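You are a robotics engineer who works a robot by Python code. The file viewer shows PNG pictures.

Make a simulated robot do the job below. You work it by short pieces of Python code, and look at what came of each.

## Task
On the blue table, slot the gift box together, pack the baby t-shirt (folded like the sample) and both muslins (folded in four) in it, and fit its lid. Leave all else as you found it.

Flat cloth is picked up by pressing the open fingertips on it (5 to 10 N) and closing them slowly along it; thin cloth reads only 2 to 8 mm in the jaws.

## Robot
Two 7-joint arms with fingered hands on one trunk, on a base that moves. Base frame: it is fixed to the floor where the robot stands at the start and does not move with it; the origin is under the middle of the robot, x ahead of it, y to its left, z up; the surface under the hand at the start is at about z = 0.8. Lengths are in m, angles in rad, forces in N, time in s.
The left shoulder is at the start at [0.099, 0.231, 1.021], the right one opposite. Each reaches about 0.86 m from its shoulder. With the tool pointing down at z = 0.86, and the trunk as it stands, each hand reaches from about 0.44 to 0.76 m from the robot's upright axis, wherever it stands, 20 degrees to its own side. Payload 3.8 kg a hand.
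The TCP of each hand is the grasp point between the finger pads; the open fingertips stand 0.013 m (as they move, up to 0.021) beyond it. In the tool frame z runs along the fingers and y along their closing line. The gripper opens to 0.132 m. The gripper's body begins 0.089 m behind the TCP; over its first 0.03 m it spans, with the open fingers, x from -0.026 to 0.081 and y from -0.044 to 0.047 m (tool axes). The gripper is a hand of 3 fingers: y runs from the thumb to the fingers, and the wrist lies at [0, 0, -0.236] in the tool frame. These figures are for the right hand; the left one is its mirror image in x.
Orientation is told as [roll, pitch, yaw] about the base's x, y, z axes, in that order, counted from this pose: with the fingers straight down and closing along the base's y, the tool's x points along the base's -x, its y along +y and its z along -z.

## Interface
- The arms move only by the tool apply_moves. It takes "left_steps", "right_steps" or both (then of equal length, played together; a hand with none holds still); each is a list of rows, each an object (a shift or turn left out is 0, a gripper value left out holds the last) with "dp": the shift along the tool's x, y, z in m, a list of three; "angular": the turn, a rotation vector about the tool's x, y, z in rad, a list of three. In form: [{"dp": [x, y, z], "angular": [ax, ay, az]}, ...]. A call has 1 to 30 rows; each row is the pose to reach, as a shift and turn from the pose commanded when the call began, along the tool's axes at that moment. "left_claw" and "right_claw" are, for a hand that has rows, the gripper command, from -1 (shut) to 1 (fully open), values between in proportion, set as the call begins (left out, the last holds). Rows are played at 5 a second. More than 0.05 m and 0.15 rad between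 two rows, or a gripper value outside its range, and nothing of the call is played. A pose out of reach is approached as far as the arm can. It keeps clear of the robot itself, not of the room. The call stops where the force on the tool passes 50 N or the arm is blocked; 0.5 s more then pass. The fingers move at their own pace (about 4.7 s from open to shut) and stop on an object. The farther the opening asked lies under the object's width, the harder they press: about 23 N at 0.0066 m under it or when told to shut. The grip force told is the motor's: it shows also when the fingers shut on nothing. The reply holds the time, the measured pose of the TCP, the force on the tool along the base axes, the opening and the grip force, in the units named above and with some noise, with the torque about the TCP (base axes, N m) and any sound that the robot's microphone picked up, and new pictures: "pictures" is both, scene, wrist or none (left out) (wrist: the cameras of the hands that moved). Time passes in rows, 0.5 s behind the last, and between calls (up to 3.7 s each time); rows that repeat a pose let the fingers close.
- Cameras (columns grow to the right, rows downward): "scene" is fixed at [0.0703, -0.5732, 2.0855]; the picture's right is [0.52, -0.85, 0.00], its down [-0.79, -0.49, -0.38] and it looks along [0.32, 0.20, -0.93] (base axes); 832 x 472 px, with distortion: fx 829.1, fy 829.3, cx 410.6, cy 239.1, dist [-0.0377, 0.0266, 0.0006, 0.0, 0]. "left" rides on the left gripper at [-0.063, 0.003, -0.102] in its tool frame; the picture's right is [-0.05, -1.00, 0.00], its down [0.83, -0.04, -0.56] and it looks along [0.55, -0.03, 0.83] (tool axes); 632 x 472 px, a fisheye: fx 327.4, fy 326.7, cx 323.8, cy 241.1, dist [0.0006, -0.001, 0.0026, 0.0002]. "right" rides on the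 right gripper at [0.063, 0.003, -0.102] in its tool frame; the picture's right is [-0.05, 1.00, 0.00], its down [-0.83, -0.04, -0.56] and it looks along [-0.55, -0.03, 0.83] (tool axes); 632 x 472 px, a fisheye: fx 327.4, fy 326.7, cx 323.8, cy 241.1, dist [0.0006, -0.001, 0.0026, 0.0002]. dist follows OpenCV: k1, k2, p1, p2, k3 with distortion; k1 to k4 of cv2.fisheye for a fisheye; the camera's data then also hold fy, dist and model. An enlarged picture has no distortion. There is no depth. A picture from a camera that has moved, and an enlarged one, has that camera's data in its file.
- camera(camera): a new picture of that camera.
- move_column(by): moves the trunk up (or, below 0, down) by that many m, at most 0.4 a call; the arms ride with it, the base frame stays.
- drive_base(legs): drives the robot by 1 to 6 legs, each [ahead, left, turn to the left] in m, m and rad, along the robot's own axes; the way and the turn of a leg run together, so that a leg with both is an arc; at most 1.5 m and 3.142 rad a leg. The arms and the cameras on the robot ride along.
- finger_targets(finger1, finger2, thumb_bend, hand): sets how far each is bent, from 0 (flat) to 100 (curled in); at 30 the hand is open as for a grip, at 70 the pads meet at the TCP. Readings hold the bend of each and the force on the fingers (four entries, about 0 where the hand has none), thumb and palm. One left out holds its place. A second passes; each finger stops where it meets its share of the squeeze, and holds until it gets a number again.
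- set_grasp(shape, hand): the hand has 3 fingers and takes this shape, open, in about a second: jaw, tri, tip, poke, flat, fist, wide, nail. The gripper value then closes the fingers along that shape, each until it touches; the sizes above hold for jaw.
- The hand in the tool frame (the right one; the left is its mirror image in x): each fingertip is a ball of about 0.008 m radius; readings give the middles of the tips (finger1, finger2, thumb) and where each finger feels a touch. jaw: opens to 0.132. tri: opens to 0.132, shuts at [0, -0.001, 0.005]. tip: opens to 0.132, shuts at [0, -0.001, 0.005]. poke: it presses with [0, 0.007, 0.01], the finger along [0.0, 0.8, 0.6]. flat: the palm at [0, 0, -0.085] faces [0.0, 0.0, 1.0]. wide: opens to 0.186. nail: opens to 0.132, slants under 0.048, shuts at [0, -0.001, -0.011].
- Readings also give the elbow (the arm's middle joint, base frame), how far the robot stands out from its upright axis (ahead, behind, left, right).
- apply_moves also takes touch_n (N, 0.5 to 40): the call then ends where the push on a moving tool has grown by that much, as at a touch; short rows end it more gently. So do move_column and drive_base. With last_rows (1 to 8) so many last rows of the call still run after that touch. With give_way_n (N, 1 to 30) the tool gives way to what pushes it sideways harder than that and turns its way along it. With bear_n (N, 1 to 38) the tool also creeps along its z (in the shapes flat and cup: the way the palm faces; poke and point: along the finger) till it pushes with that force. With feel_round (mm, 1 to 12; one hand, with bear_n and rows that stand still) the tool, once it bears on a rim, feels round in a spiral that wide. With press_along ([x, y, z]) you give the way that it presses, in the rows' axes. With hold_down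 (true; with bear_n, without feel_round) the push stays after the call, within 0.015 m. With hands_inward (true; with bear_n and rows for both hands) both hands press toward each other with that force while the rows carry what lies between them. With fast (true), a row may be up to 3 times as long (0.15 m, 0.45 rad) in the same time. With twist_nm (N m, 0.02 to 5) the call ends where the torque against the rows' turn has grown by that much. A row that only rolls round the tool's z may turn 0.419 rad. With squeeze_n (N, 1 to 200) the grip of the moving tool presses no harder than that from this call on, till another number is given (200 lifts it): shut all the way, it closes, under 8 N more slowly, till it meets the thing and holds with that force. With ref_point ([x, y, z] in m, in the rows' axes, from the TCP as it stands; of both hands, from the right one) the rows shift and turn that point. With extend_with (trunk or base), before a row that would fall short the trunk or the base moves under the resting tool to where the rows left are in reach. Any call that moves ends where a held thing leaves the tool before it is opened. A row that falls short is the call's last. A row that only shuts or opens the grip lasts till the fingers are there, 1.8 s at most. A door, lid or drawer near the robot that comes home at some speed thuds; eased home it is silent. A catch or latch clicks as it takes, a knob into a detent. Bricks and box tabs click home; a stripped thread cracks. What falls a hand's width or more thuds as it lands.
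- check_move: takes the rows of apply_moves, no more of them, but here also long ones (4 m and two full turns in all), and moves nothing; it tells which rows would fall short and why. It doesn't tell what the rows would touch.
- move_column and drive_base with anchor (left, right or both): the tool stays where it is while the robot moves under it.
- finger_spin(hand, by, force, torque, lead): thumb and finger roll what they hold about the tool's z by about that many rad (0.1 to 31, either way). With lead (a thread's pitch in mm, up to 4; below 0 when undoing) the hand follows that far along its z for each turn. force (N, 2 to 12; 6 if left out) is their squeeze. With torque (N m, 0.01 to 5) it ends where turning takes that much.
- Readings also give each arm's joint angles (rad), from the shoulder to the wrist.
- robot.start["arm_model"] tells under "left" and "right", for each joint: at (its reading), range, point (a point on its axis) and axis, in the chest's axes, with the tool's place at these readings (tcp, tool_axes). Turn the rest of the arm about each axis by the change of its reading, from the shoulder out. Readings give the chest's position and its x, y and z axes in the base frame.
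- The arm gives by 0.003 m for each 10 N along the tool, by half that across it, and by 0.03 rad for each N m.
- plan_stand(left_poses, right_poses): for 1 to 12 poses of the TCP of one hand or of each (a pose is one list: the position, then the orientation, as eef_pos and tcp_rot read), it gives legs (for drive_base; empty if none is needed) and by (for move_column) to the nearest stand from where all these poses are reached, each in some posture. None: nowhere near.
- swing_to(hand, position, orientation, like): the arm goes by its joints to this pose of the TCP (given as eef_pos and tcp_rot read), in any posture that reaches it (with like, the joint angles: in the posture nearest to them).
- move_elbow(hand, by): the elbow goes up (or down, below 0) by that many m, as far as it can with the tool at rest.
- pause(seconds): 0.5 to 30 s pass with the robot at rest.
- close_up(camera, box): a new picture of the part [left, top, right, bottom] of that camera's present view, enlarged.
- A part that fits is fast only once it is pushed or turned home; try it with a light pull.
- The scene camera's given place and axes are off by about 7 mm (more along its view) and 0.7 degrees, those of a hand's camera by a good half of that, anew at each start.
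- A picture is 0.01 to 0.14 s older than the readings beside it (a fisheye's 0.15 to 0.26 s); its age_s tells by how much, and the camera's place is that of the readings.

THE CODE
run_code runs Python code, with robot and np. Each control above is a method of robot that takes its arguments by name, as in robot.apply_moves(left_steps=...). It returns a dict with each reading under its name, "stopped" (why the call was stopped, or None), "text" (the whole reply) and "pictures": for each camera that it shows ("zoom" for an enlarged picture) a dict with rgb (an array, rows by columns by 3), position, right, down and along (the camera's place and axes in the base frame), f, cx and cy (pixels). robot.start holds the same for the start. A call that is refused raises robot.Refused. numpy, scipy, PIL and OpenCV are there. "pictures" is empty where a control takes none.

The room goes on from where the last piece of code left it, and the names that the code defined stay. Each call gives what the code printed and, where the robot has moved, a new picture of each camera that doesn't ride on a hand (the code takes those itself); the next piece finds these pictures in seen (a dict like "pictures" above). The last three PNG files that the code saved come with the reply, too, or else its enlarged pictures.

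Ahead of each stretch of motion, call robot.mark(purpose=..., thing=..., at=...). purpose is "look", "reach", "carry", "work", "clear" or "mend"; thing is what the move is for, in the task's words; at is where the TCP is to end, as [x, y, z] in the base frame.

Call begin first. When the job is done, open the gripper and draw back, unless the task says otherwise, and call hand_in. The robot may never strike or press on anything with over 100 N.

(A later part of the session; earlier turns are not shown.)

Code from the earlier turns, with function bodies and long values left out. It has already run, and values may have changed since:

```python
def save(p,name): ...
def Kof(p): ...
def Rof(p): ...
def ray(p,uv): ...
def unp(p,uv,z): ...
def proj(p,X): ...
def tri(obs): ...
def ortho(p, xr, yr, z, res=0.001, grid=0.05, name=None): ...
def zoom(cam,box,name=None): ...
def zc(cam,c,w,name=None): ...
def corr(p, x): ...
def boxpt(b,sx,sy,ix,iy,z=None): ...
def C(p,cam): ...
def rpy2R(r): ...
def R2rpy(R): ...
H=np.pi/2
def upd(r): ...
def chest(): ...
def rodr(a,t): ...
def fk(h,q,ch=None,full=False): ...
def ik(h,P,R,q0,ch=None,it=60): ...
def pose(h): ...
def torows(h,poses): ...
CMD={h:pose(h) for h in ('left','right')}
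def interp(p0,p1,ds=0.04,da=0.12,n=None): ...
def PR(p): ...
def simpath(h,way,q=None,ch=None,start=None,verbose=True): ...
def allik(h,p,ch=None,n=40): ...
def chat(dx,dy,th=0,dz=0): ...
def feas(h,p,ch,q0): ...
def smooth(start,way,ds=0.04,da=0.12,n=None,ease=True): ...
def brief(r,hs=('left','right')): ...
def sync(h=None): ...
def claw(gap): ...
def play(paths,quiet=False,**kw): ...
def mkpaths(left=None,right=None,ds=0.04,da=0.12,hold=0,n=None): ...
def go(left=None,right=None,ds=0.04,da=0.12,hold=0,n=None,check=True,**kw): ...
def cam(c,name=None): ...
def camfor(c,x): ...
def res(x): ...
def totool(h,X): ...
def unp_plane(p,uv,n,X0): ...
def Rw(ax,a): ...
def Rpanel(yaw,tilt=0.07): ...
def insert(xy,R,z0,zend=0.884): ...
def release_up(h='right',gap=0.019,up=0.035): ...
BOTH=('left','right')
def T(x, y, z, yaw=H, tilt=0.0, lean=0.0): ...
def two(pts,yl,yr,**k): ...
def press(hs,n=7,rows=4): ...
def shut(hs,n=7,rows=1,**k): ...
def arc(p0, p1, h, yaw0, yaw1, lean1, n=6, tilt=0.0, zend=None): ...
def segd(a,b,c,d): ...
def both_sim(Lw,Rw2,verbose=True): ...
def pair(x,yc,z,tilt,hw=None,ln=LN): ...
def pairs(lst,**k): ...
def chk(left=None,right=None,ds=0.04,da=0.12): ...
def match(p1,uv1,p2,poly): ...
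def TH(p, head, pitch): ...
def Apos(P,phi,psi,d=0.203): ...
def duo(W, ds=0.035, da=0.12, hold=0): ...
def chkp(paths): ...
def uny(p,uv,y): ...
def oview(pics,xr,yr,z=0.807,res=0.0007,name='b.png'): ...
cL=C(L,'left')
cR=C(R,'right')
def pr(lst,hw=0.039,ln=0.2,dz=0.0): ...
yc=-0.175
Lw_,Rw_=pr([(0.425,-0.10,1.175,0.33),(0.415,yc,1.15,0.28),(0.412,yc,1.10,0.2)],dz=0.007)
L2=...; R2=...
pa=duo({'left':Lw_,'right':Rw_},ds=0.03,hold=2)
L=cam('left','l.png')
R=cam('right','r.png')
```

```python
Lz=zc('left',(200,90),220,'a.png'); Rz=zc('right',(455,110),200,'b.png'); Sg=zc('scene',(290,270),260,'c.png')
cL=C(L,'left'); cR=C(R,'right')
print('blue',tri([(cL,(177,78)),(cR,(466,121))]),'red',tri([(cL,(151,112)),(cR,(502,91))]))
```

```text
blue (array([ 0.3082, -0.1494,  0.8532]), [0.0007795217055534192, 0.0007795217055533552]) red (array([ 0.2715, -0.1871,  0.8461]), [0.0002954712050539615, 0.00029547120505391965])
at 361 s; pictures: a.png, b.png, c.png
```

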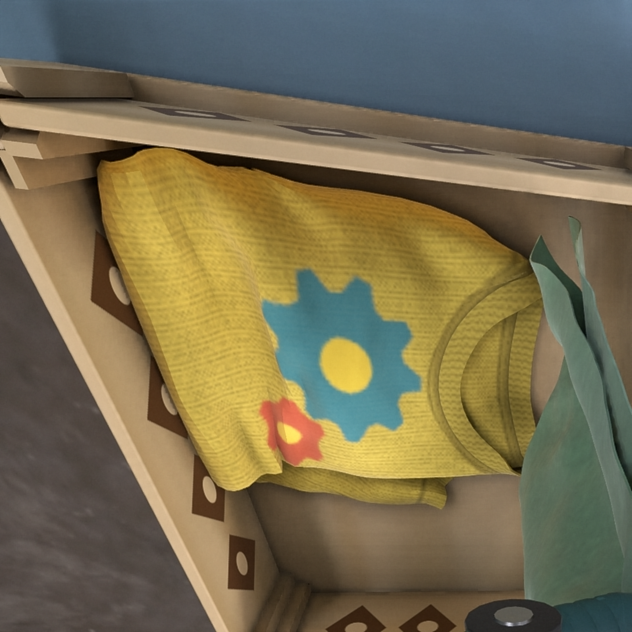

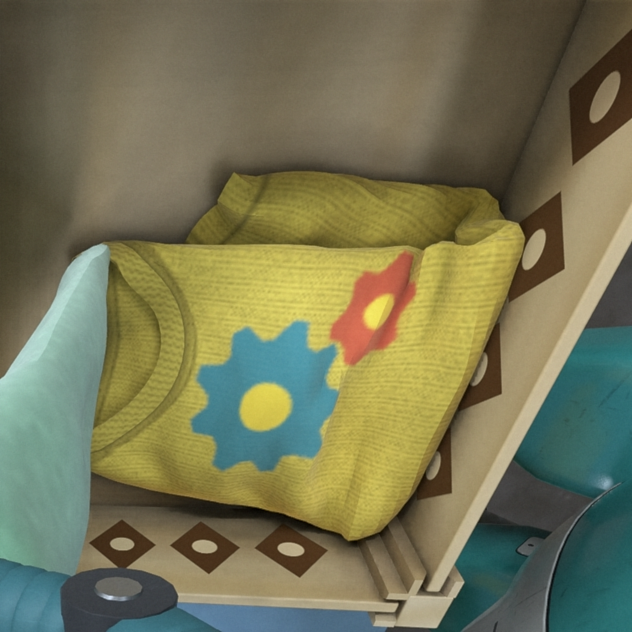

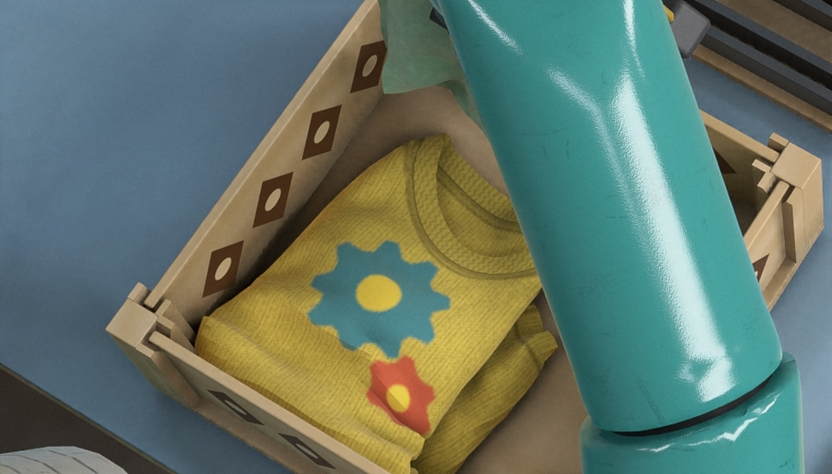

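```python
cL=C(Lz,'left'); cR=C(Rz,'right'); cS=C(Sg,'scene')
def t2(n,*o):
    X,e=tri(list(o)); print(n,np.round(X,3),np.round(e,4)); return X
t2('collar L',(cL,(535,262)),(cS,(443,135)))
t2('collar mid',(cL,(437,370)),(cR,(193,330)),(cS,(425,245)))
t2('collar R',(cL,(520,470)),(cR,(108,243)))
t2('near R',(cL,(232,488)),(cR,(522,228)))
t2('near L',(cL,(102,165)),(cR,(355,538)),(cS,(203,322)))
t2('low R',(cL,(445,507)),(cR,(234,175)),(cS,(557,345)))
t2('P',(cL,(540,238)),(cS,(385,93)))
for z in (0.86,0.875): print(np.round(unp(cL,[(540,238),(572,217)],z),3),np.round(unp(cR,[(103,246)],z),3))
```

```text
collar L [ 0.403 -0.114  0.815] [0.0057 0.0057]
collar mid [ 0.345 -0.161  0.829] [0.0019 0.0149 0.0134]
collar R [ 0.385 -0.213  0.824] [0.0007 0.0007]
near R [ 0.234 -0.215  0.849] [0.0011 0.0011]
near L [ 0.251 -0.087  0.867] [0.0048 0.0038 0.0012]
low R [ 0.338 -0.235  0.829] [0.0004 0.0008 0.0007]
P [ 0.399 -0.096  0.866] [0.0002 0.0002]
[[ 0.399 -0.096  0.86 ]
 [ 0.413 -0.088  0.86 ]] [[ 0.388 -0.22   0.86 ]]
[[ 0.398 -0.094  0.875]
 [ 0.411 -0.087  0.875]] [[ 0.388 -0.223  0.875]]
at 361 s; pictures: none, as the robot has not moved
```

```python
yc=-0.19
robot.mark(purpose='work',thing='green muslin (fold in four in the box)',at=[0.36,-0.19,0.88])
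Lw_,Rw_=pr([(0.412,yc,1.062,0.15),(0.388,yc,1.035,0.1),(0.345,yc,1.004,0.02),(0.30,yc,0.974,-0.08),(0.268,yc,0.953,-0.15)],dz=0.007)
pa=duo({'left':Lw_,'right':Rw_},ds=0.02,hold=2); chkp(pa); r=play(pa)
L=cam('left','l.png'); R=cam('right','r.png'); Sg=zc('scene',(290,270),260,'c.png')
```

```text
t 364.3 stopped None
 left [0.2686, -0.1509, 0.9501] [0.154, 0.202, 1.567] F[-0.4, -0.6, -0.7] T[0.02, -0.03, 0.01] gap 0.0000 grip 23.1 q[ 2.62  0.24 -1.25  1.48 -1.05  1.38  1.81]
 right [0.2667, -0.2274, 0.957] [0.152, -0.201, 1.566] F[-0.2, -0.4, 0.5] T[0.08, -0.08, -0.03] gap 0.0000 grip 23.6 q[ 2.46  2.14 -1.33  2.35 -0.76  1.8   0.88]
 left joints allow a turn about the tool's z of: [4.887, -1.396]
 right joints allow a turn about the tool's z of: [2.094, -3.84]
at 364 s; pictures: scene, l.png, r.png, c.png
```

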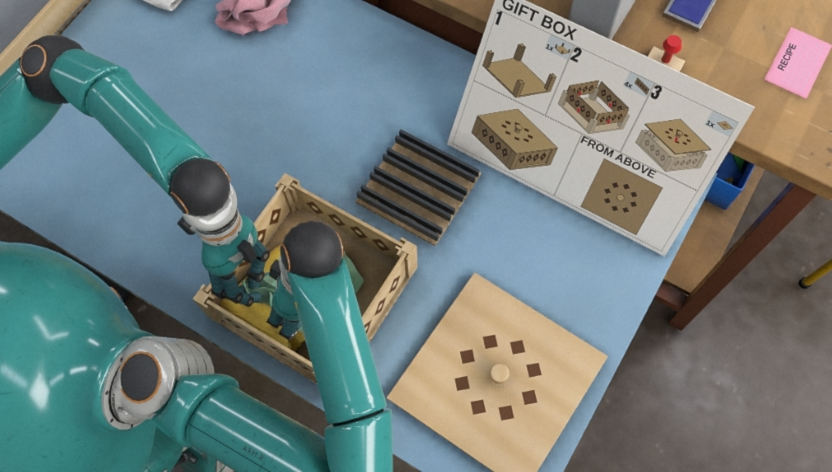

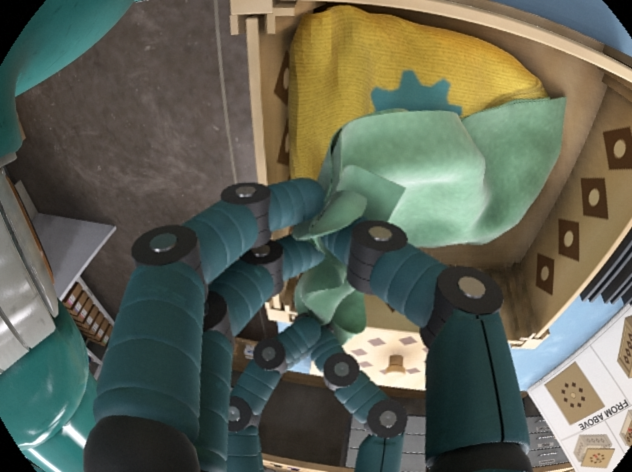

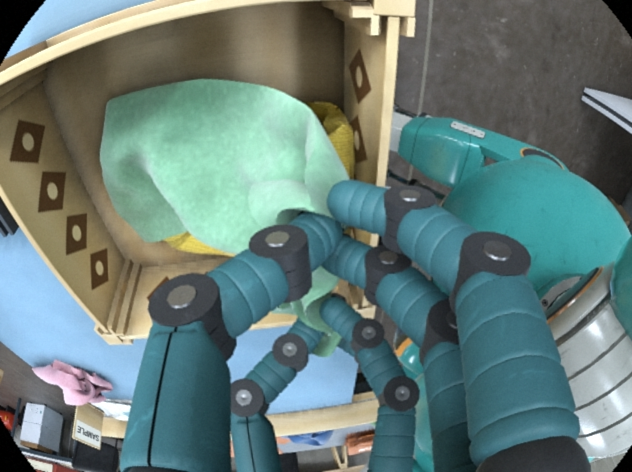

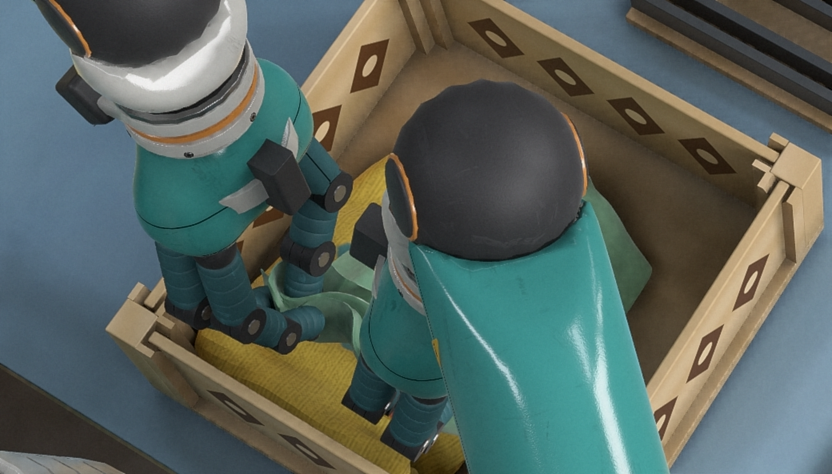

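```python
Lz=zc('left',(440,175),280,'a.png'); Rz=zc('right',(225,165),280,'b.png')
cL=C(Lz,'left'); cR=C(Rz,'right'); cS=C(Sg,'scene')
```

```text
at 364 s; pictures: a.png, b.png
```

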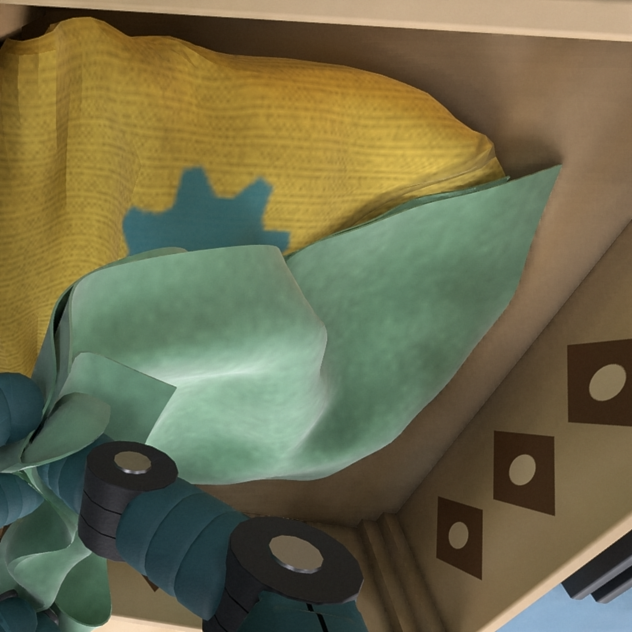

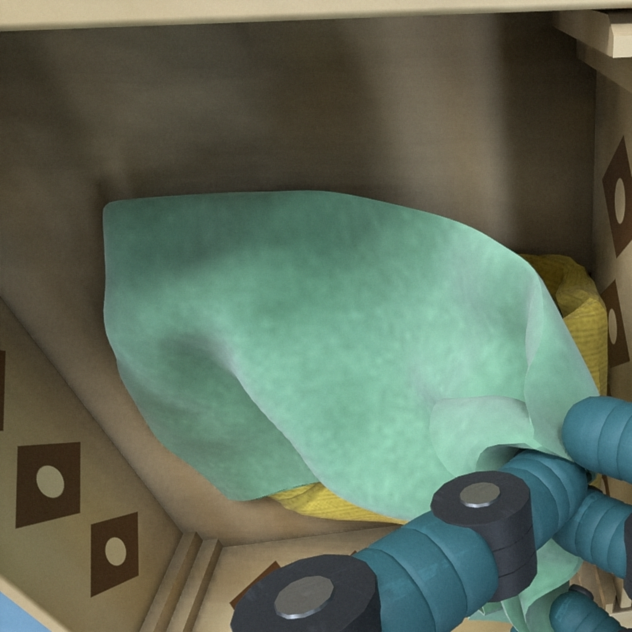

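```python
t2('B',(cL,(560,166)),(cR,(238,499)))
t2('spine corner',(cR,(106,205)),(cS,(652,268)))
t2('spine corner',(cR,(106,205)),(cL,(320,478)))
t2('wave',(cL,(325,345)),(cR,(235,370)))
print('wave L',match(cL,(275,247),cR,[(260,410),(300,460),(340,495),(400,517)]))
print('lift L',match(cL,(80,285),cS,[(330,268),(335,250),(350,243)]))
for uv in [(330,192),(450,222),(530,268)]:
    print(uv,match(cR,uv,cL,[(320,478),(260,482),(200,484),(160,480),(100,470)]),np.round(unp(cR,[uv]*3,[0.83,0.85,0.87]),3).tolist())
```

```text
B [ 0.418 -0.115  0.821] [0.0001 0.0001]
spine corner [ 0.398 -0.254  0.827] [0.0007 0.0007]
spine corner [ 0.395 -0.256  0.831] [0.0005 0.0005]
wave [ 0.38  -0.189  0.821] [0.0071 0.0071]
wave L (array([ 0.327 , -0.1315,  0.8665]), 0.0015241372355760496, array([400., 517.]))
lift L (array([ 0.284 , -0.1359,  0.9066]), 0.015595858111430055, array([330., 268.]))
(330, 192) (array([ 0.3221, -0.2582,  0.8448]), 2.495266968424251e-05, array([176.5517, 481.6552])) [[0.325, -0.254, 0.83], [0.321, -0.259, 0.85], [0.317, -0.265, 0.87]]
(450, 222) (array([ 0.2858, -0.249 ,  0.8531]), 0.0001611636972712971, array([106.2069, 471.0345])) [[0.287, -0.242, 0.83], [0.286, -0.248, 0.85], [0.285, -0.254, 0.87]]
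(530, 268) (array([ 0.2723, -0.2368,  0.867 ]), 0.010036121987468347, array([100., 470.])) [[0.259, -0.223, 0.83], [0.261, -0.231, 0.85], [0.263, -0.239, 0.87]]
at 364 s; pictures: none, as the robot has not moved
```

```python
seq=[(0.298,0.951,-0.17,0.0),(0.333,0.927,-0.2,0.003),(0.357,0.895,-0.22,0.006),(0.366,0.872,-0.22,0.007)]
Lw_=[T(x+d,-0.152,z,H-0.1*d/0.007,t,-0.2) for x,z,t,d in seq]; Rw_=[T(x-d,-0.229,z+0.002,H-0.1*d/0.007,t,0.2) for x,z,t,d in seq]
pa=duo({'left':Lw_,'right':Rw_},ds=0.016,hold=2); chkp(pa); r=play(pa)
L=cam('left','l.png'); R=cam('right','r.png'); Sg=zc('scene',(290,270),260,'c.png')
```

```text
t 366.8 stopped None
 left [0.3738, -0.153, 0.8725] [0.197, 0.223, 1.468] F[-0.6, -1.1, -0.3] T[0.08, -0.02, -0.02] gap 0.0000 grip 22.8 q[ 2.4   0.2  -1.34  1.2  -1.12  1.41  1.39]
 right [0.3577, -0.2287, 0.8742] [0.242, -0.18, 1.468] F[-0.1, 0.0, 0.9] T[0.08, -0.13, -0.03] gap 0.0000 grip 22.5 q[ 2.19  1.9  -1.47  2.14 -0.98  1.59  0.81]
 left joints allow a turn about the tool's z of: [4.363, -2.094]
 right joints allow a turn about the tool's z of: [2.094, -3.665]
at 367 s; pictures: scene, l.png, r.png, c.png
```

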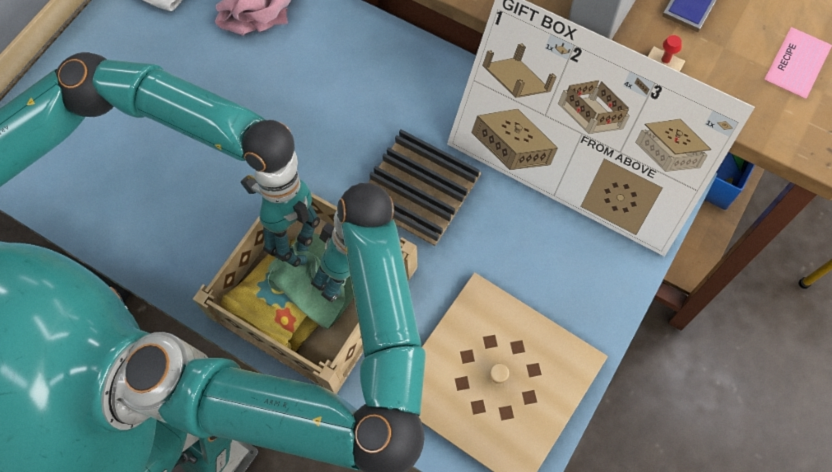

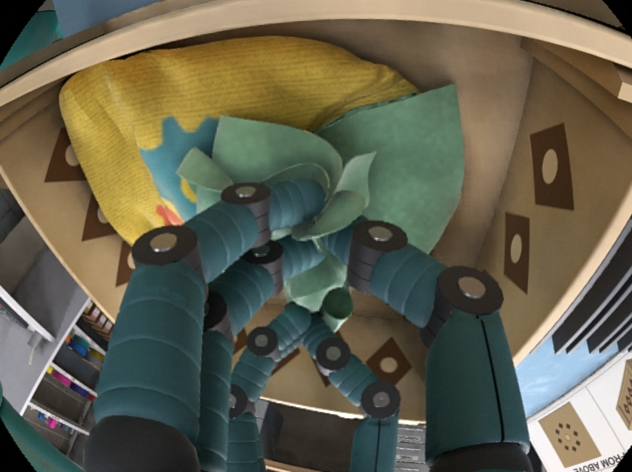

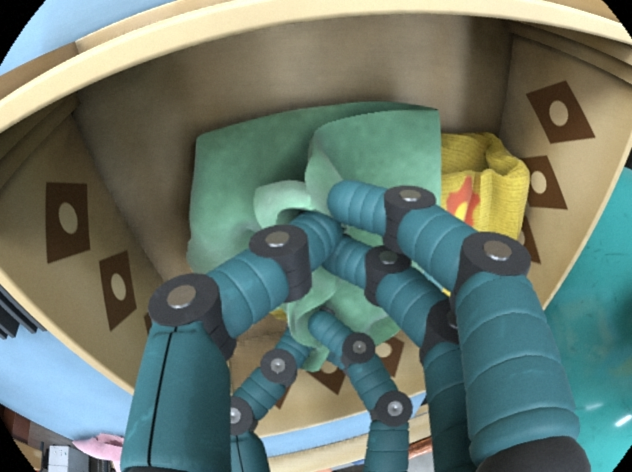

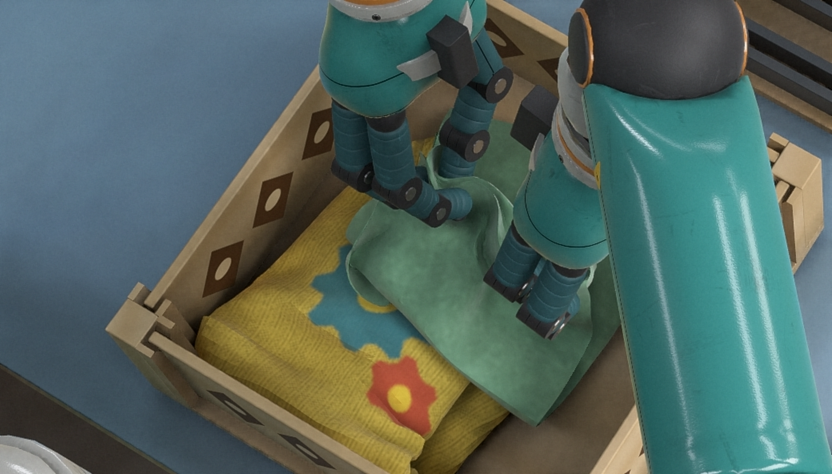

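```python
cL=C(L,'left'); cR=C(R,'right'); cS=C(Sg,'scene')
t2('spine R',(cR,(440,111)),(cS,(536,425)))
t2('spine L',(cL,(221,117)),(cS,(352,232)))
t2('spine L2',(cL,(192,148)),(cS,(348,270)))
print(unp(cL,[(456,85)],0.821),unp(cR,[(197,138)],0.827))
Lz=zc('left',(320,190),330,'a.png'); Rz=zc('right',(315,200),300,'b.png')
oview([cS,cL,cR],(0.22,0.47),(-0.32,-0.06),z=0.845,res=0.0005,name='c.png')
```

```text
spine R [ 0.296 -0.252  0.842] [0.0002 0.0002]
spine L [ 0.33  -0.118  0.852] [0.0014 0.0014]
spine L2 [ 0.313 -0.129  0.855] [0.0004 0.0004]
[[ 0.4209 -0.1139  0.821 ]] [[ 0.4009 -0.2559  0.827 ]]
at 367 s; pictures: a.png, b.png, c.png
```

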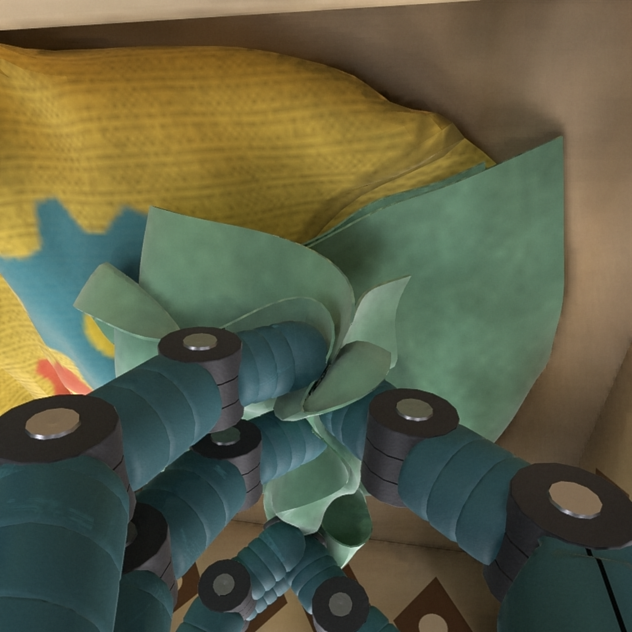

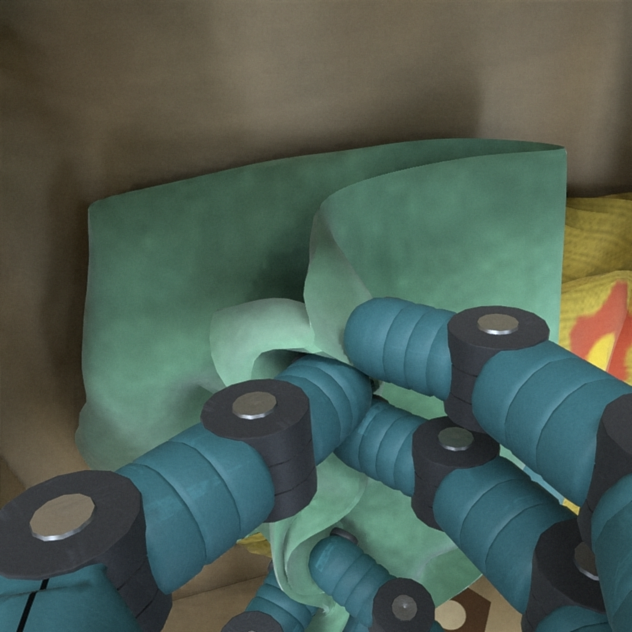

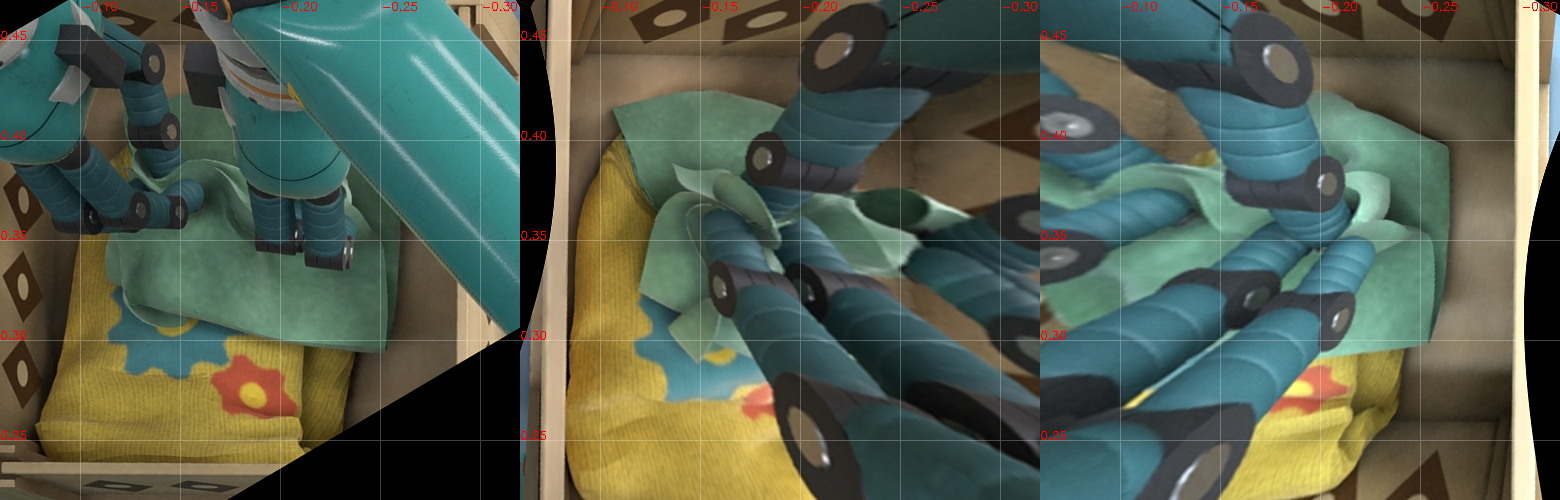

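```python
robot.mark(purpose='mend',thing='green muslin (even up the second fold)',at=[0.36,-0.19,0.86])
def prs(seq,yl=-0.152,yr=-0.229,ln=0.2):
    return [T(x+d,yl,z,H-12*d,t,-ln) for x,z,t,d in seq],[T(x-d,yr,z+0.002,H-12*d,t,ln) for x,z,t,d in seq]
Lw_,Rw_=prs([(0.345,0.912,-0.2,0.005),(0.305,0.942,-0.17,0.002),(0.27,0.94,-0.15,0.0),(0.248,0.925,-0.15,0.0)])
pa=duo({'left':Lw_,'right':Rw_},ds=0.016,hold=1); chkp(pa); r=play(pa)
L=cam('left','l.png'); R=cam('right','r.png'); Sg=zc('scene',(290,270),260,'c.png')
```

```text
t 369.7 stopped None
 left [0.2481, -0.1518, 0.9256] [0.148, 0.206, 1.566] F[-0.1, -0.5, -0.3] T[0.02, 0.01, -0.01] gap 0.0000 grip 22.8 q[ 2.6   0.22 -1.27  1.56 -1.09  1.32  1.89]
 right [0.247, -0.228, 0.9275] [0.154, -0.199, 1.568] F[-0.1, -0.3, 0.5] T[0.08, -0.06, -0.02] gap 0.0000 grip 23.0 q[ 2.4   2.23 -1.34  2.45 -0.79  1.74  0.83]
 left joints allow a turn about the tool's z of: [4.887, -1.396]
 right joints allow a turn about the tool's z of: [2.269, -3.84]
at 370 s; pictures: scene, l.png, r.png, c.png
```

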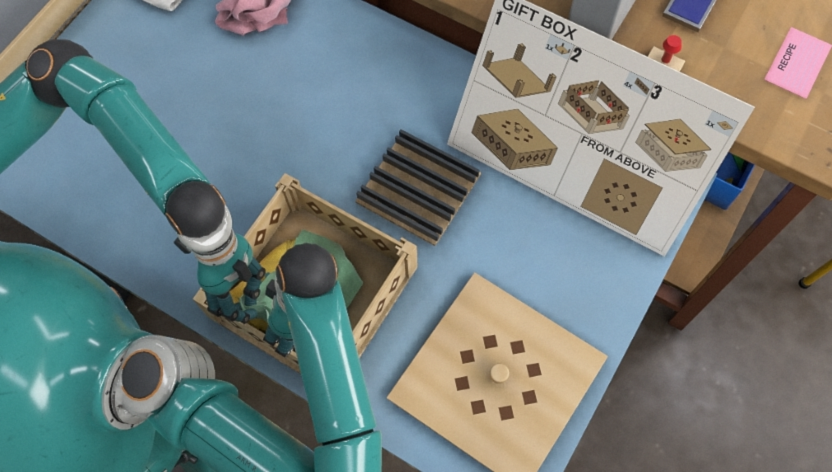

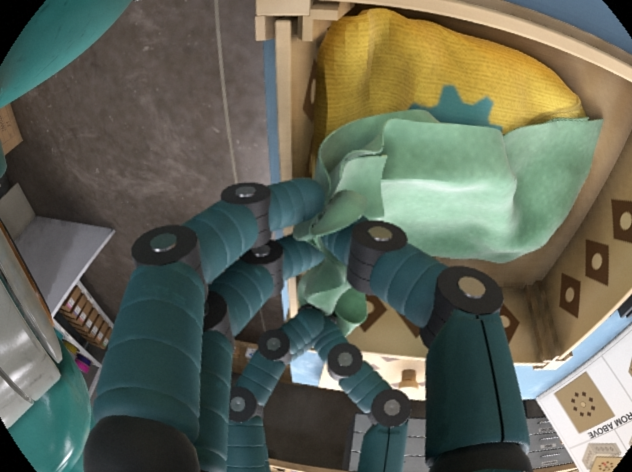

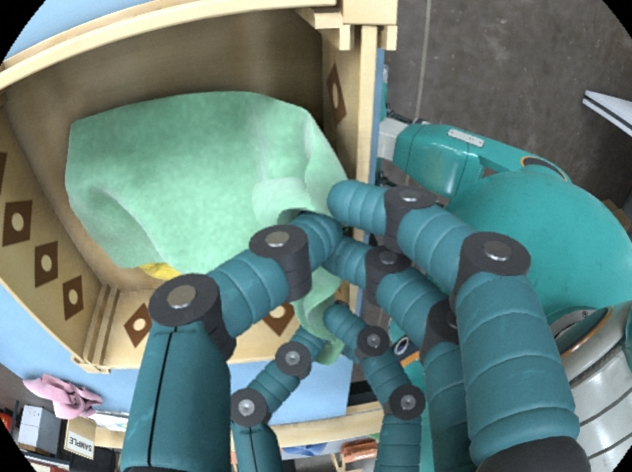

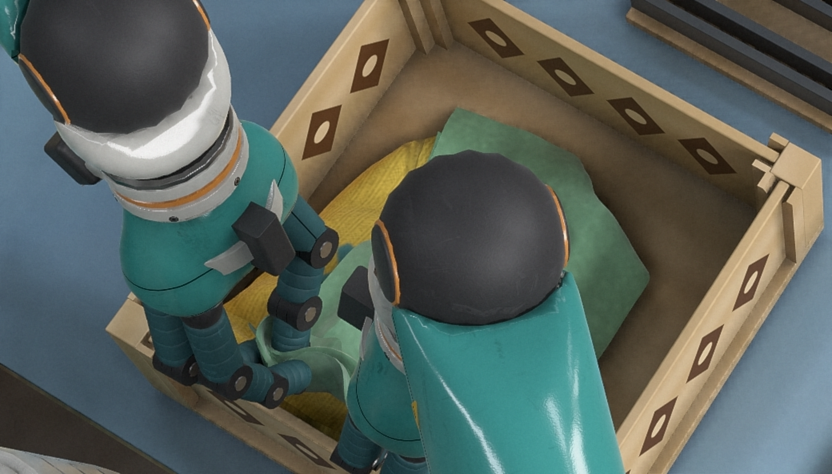

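```python
robot.mark(purpose='work',thing='green muslin (fold in four in the box)',at=[0.352,-0.19,0.862])
Lw_,Rw_=prs([(0.275,0.925,-0.22,0.001),(0.305,0.908,-0.32,0.004),(0.333,0.884,-0.42,0.007),(0.354,0.864,-0.48,0.008)])
Lw_[-1][0][2]+=0.004; Rw_[-1][0][2]-=0.005
both_sim(Lw_,Rw_)
pa=duo({'left':Lw_,'right':Rw_},ds=0.014,hold=2); chkp(pa); r=play(pa)
L=cam('left','l.png'); R=cam('right','r.png'); Sg=zc('scene',(290,270),260,'c.png')
```

```text
L [ 0.276 -0.152  0.925] [1.46 1.35 1.74] 0.000 R [ 0.274 -0.229  0.927] [2.34 1.75 0.83] 0.000 gap 0.116
L [ 0.309 -0.152  0.908] [1.32 1.37 1.53] 0.000 R [ 0.301 -0.229  0.91 ] [2.23 1.74 0.82] 0.000 gap 0.115
L [ 0.34  -0.152  0.884] [1.14 1.43 1.31] 0.000 R [ 0.326 -0.229  0.886] [2.11 1.73 0.8 ] 0.000 gap 0.114
L [ 0.362 -0.152  0.868] [0.99 1.48 1.18] 0.000 R [ 0.346 -0.229  0.861] [2.01 1.71 0.75] 0.000 gap 0.114
every row is in reach
t 372.5 stopped None
 left [0.3625, -0.1527, 0.8683] [0.456, 0.248, 1.478] F[-1.7, -2.2, -1.3] T[0.01, 0.01, -0.03] gap 0.0000 grip 22.6 q[ 2.32  0.12 -1.27  0.98 -0.98  1.56  1.23]
 right [0.3447, -0.2284, 0.8615] [0.499, -0.152, 1.477] F[0.7, 1.6, 1.5] T[0.08, -0.14, -0.07] gap 0.0000 grip 23.1 q[ 2.21  1.77 -1.6   2.01 -0.88  1.71  0.76]
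 left joints allow a turn about the tool's z of: [4.189, -2.443]
 right joints allow a turn about the tool's z of: [2.269, -3.665]
at 372 s; pictures: scene, l.png, r.png, c.png
```

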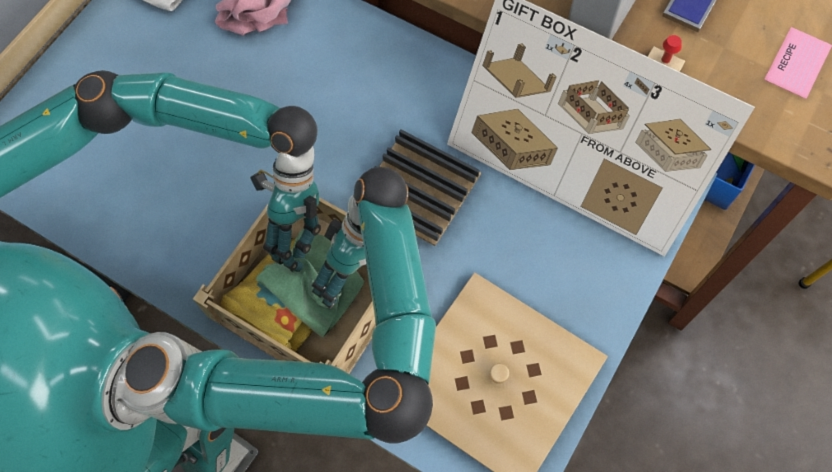

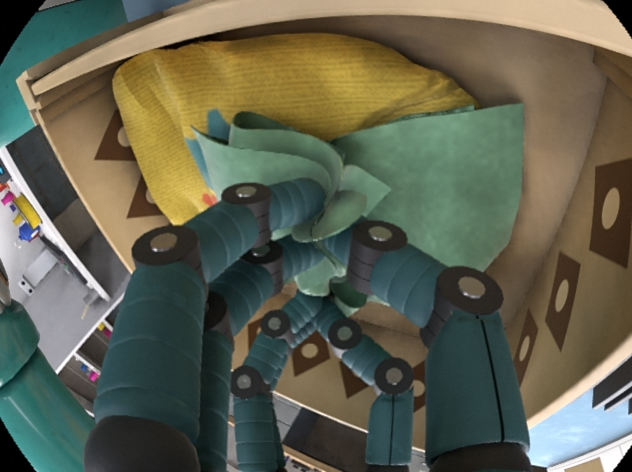

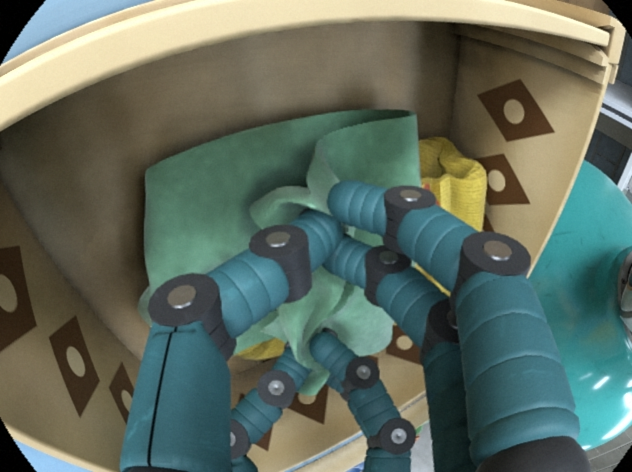

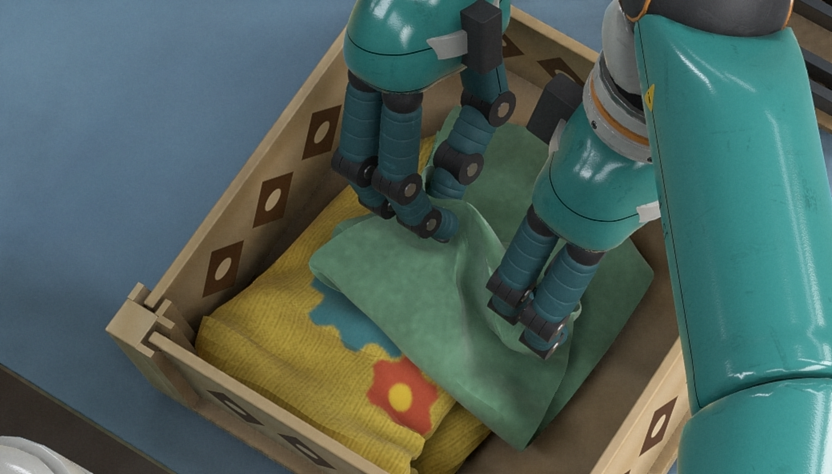

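```python
robot.mark(purpose='clear',thing='green muslin',at=[0.39,-0.19,0.97])
def up(h,d): return (CMD[h][0]+np.array(d),CMD[h][1])
r=play({h:[up(h,(0.001*i,0,0.0008*i)) for i in range(1,7)] for h in BOTH},left_claw=claw(0.036),right_claw=claw(0.036))
pa=duo({'left':[up('left',(0.008,0,0.03)),T(0.39,-0.12,0.97,H,-0.25,-0.25)],'right':[up('right',(0.008,0,0.03)),T(0.375,-0.24,0.97,H,-0.25,0.25)]},ds=0.02,hold=2); chkp(pa); r=play(pa)
L=cam('left','l.png'); R=cam('right','r.png'); Sg=zc('scene',(290,270),260,'c.png')
```

```text
t 373.9 stopped None
 left [0.3685, -0.1527, 0.8734] [0.456, 0.248, 1.478] F[-0.3, -0.3, -0.5] T[0.01, 0.03, -0.02] gap 0.0373 grip 0.1 q[ 2.33  0.11 -1.27  0.95 -0.98  1.57  1.21]
 right [0.3511, -0.229, 0.8655] [0.499, -0.15, 1.477] F[-0.7, -0.6, 0.4] T[0.06, -0.13, -0.06] gap 0.0363 grip 0.1 q[ 2.21  1.75 -1.59  1.99 -0.88  1.73  0.76]
 left joints allow a turn about the tool's z of: [4.189, -1.92]
 right joints allow a turn about the tool's z of: [2.269, -3.665]
t 375.7 stopped None
 left [0.3904, -0.1201, 0.9707] [0.245, 0.251, 1.571] F[0.0, -0.4, -0.5] T[0.03, 0.03, -0.02] gap 0.0373 grip 0.0 q[ 2.5   0.32 -1.23  1.18 -1.01  1.55  1.44]
 right [0.3737, -0.2396, 0.9707] [0.253, -0.25, 1.564] F[-0.5, -0.2, 0.2] T[0.01, -0.09, -0.03] gap 0.0363 grip 0.0 q[ 2.36  1.83 -1.39  1.9  -0.83  1.86  0.71]
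 left joints allow a turn about the tool's z of: [4.538, -1.92]
 right joints allow a turn about the tool's z of: [2.269, -3.665]
at 376 s; pictures: scene, l.png, r.png, c.png
```

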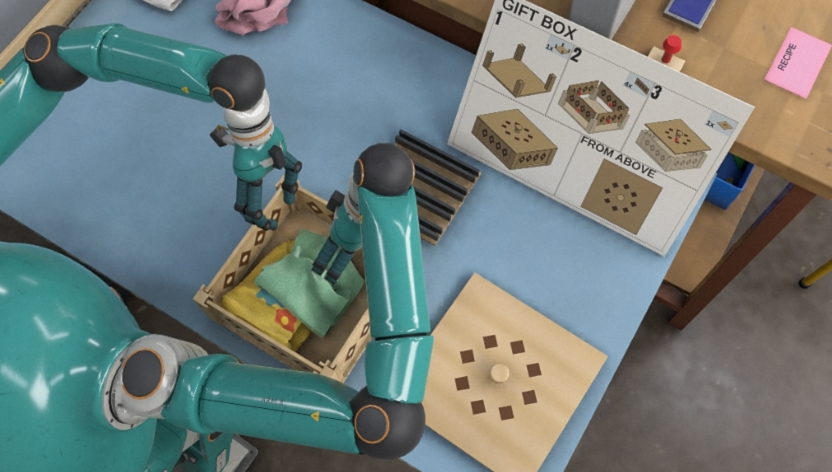

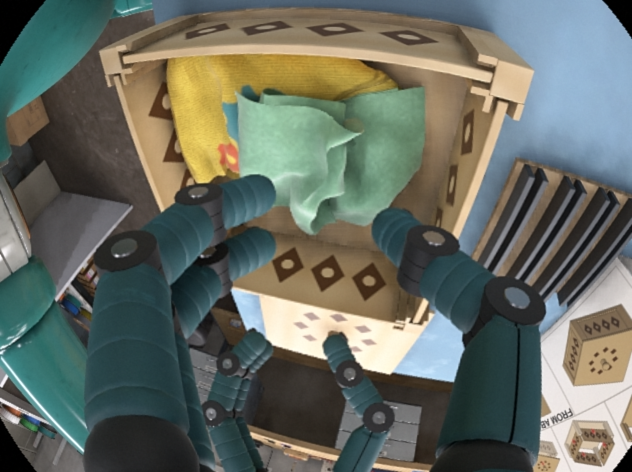

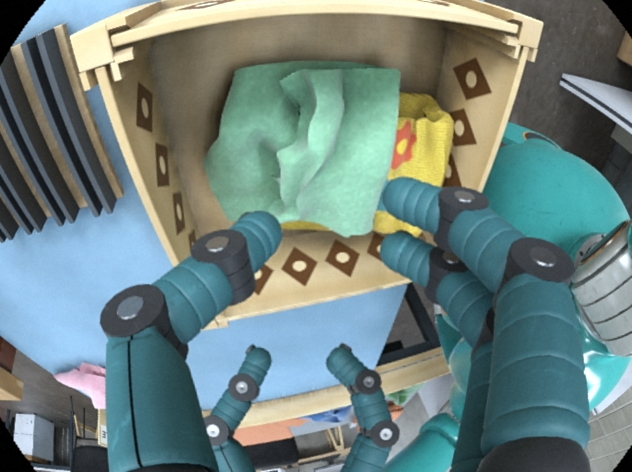

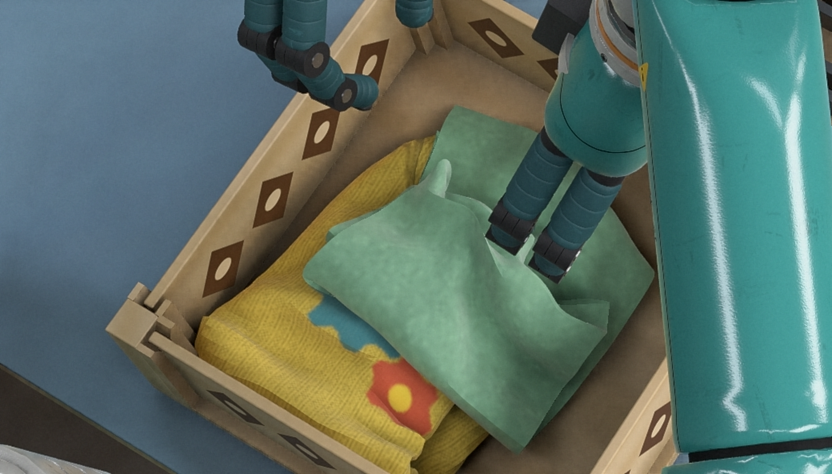

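```python
Lz=zc('left',(325,160),220,'a.png'); Rz=zc('right',(305,150),220,'b.png')
cL=C(Lz,'left'); cR=C(Rz,'right'); cS=C(Sg,'scene')
oview([cS,cL,cR],(0.24,0.46),(-0.30,-0.08),z=0.85,res=0.0004,name='c.png')
```

```text
at 376 s; pictures: a.png, b.png, c.png
```

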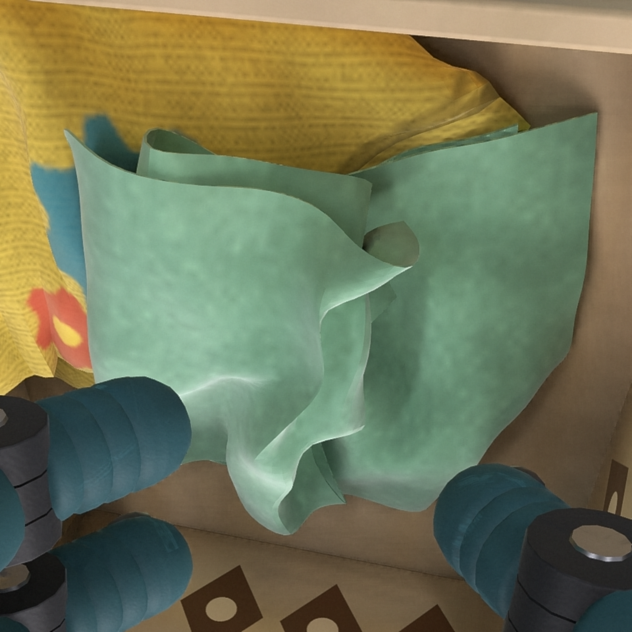

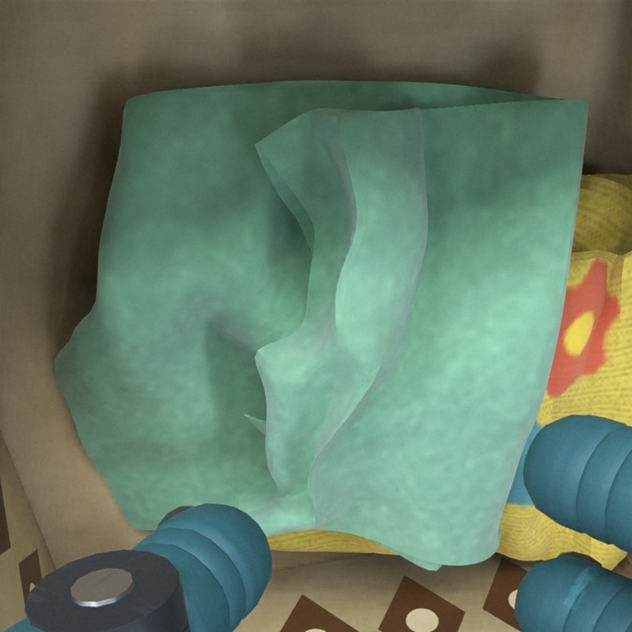

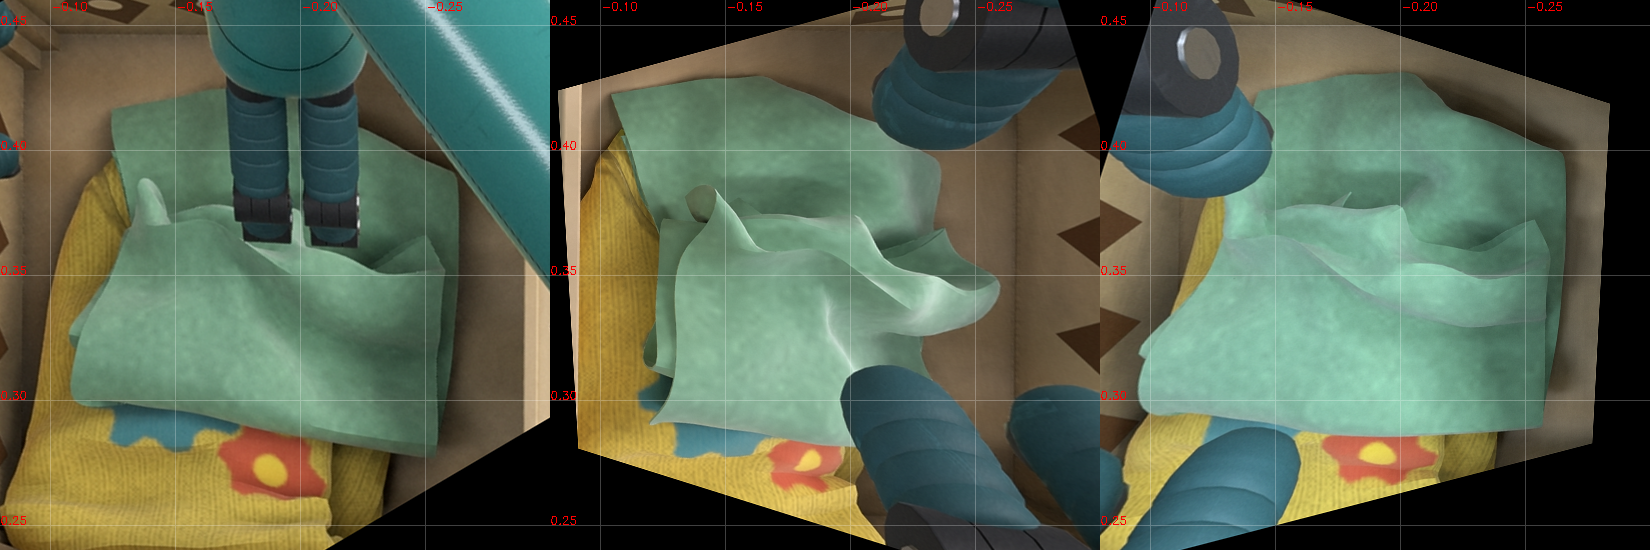

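```python
t2('tail R corner',(cR,(258,148)),(cL,(345,502)),(cS,(597,300)))
t2('crest R',(cR,(335,110)),(cL,(288,533)),(cS,(608,303)))
t2('inner end',(cR,(258,355)),(cL,(363,428)),(cS,(530,237)))
t2('O tip',(cR,(245,415)),(cL,(396,298)))
t2('A curl',(cL,(412,266)),(cS,(447,160)))
t2('inner fold L',(cL,(372,182)),(cS,(408,188)))
t2('spine L',(cL,(66,130)),(cS,(303,273)))
t2('spine R',(cR,(587,100)),(cS,(520,452)))
for uv in [(355,220),(338,320),(425,250),(380,380),(320,455)]:
    print(uv,np.round(match(cR,uv,cL,[(255,465),(228,430),(225,385),(260,380),(320,380),(325,315)])[0],3),np.round(unp(cR,[uv]*3,[0.85,0.865,0.88]),3).tolist())
for uv in [(325,315),(322,375),(260,457),(290,420)]:
    print(uv,match(cL,uv,cS,[(445,197),(470,215),(492,240),(540,280),(560,305),(590,320)])[:2])
```

```text
tail R corner [ 0.368 -0.246  0.84 ] [0.004  0.0013 0.004 ]
crest R [ 0.355 -0.255  0.856] [0.0059 0.007  0.0085]
inner end [ 0.375 -0.2    0.853] [0.0023 0.0012 0.0017]
O tip [ 0.38  -0.167  0.832] [0.0016 0.0016]
A curl [ 0.386 -0.141  0.859] [0.0002 0.0002]
inner fold L [ 0.37  -0.127  0.842] [0.002 0.002]
spine L [ 0.299 -0.114  0.863] [0. 0.]
spine R [ 0.281 -0.251  0.835] [0.0005 0.0005]
(355, 220) [ 0.34  -0.217  0.813] [[0.349, -0.234, 0.85], [0.352, -0.24, 0.865], [0.356, -0.247, 0.88]]
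(338, 320) [ 0.351 -0.198  0.836] [[0.354, -0.207, 0.85], [0.357, -0.215, 0.865], [0.36, -0.224, 0.88]]
(425, 250) [ 0.322 -0.212  0.827] [[0.33, -0.224, 0.85], [0.335, -0.231, 0.865], [0.34, -0.239, 0.88]]
(380, 380) [ 0.343 -0.187  0.854] [[0.342, -0.185, 0.85], [0.346, -0.195, 0.865], [0.35, -0.206, 0.88]]
(320, 455) [ 0.362 -0.163  0.853] [[0.361, -0.16, 0.85], [0.364, -0.173, 0.865], [0.367, -0.185, 0.88]]
(325, 315) (array([ 0.3661, -0.1538,  0.867 ]), 0.0010694818666280442)
(322, 375) (array([ 0.3649, -0.171 ,  0.8689]), 1.107468722968335e-05)
(260, 457) (array([ 0.3574, -0.1728,  0.904 ]), 2.2209727712493062e-05)
(290, 420) (array([ 0.3607, -0.1732,  0.8875]), 4.385525135458175e-05)
at 376 s; pictures: none, as the robot has not moved
```

```python
robot.mark(purpose='mend',thing='green muslin (smooth the turned-back end)',at=[0.31,-0.222,0.85])
sync()
Lw_=[T(0.45,-0.02,1.0,H,-0.05,-0.2),T(0.58,0.14,0.99,1.1,0.25,-0.1),T(0.67,0.215,0.96,0.6,0.35,0.0)]
Rw_=[T(0.335,-0.23,0.94,H,-0.18,0.15),T(0.312,-0.222,0.895,H,-0.12,0.08),T(0.309,-0.222,0.852,H,-0.1,0.06)]
both_sim(Lw_,Rw_)
pa=duo({'left':Lw_,'right':Rw_},ds=0.035,hold=1); chkp(pa); r=play(pa,right_claw=claw(0.008))
R=cam('right','r.png'); L=cam('left','l.png')
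```

```text
L [ 0.45 -0.02  1.  ] [1.38 1.6  1.4 ] 0.000 R [ 0.335 -0.23   0.94 ] [2.17 1.77 0.83] 0.000 gap 0.269
L [0.58 0.14 0.99] [1.48 1.59 0.66] 0.000 R [ 0.312 -0.222  0.895] [2.38 1.65 0.91] 0.000 gap 0.444
L [0.67  0.215 0.96 ] [ 1.28  1.52 -0.11] 0.000 R [ 0.309 -0.222  0.852] [2.47 1.53 0.93] 0.000 gap 0.528
every row is in reach
t 379.0 stopped None
 left [0.6714, 0.2138, 0.9581] [-0.201, -0.283, 0.627] F[-0.2, -0.1, -0.3] T[0.02, -0.05, 0.0] gap 0.0373 grip 0.1 q[ 2.35  0.93 -1.36  1.27 -1.57  1.54 -0.12]
 right [0.3087, -0.2224, 0.8508] [0.105, -0.059, 1.575] F[-0.5, -0.5, 0.6] T[0.07, -0.08, -0.01] gap 0.0073 grip 0.0 q[ 2.18  2.01 -1.43  2.46 -1.14  1.52  0.92]
 left joints allow a turn about the tool's z of: [2.793, -3.142]
 right joints allow a turn about the tool's z of: [2.094, -3.84]
at 379 s; pictures: scene, r.png, l.png
```

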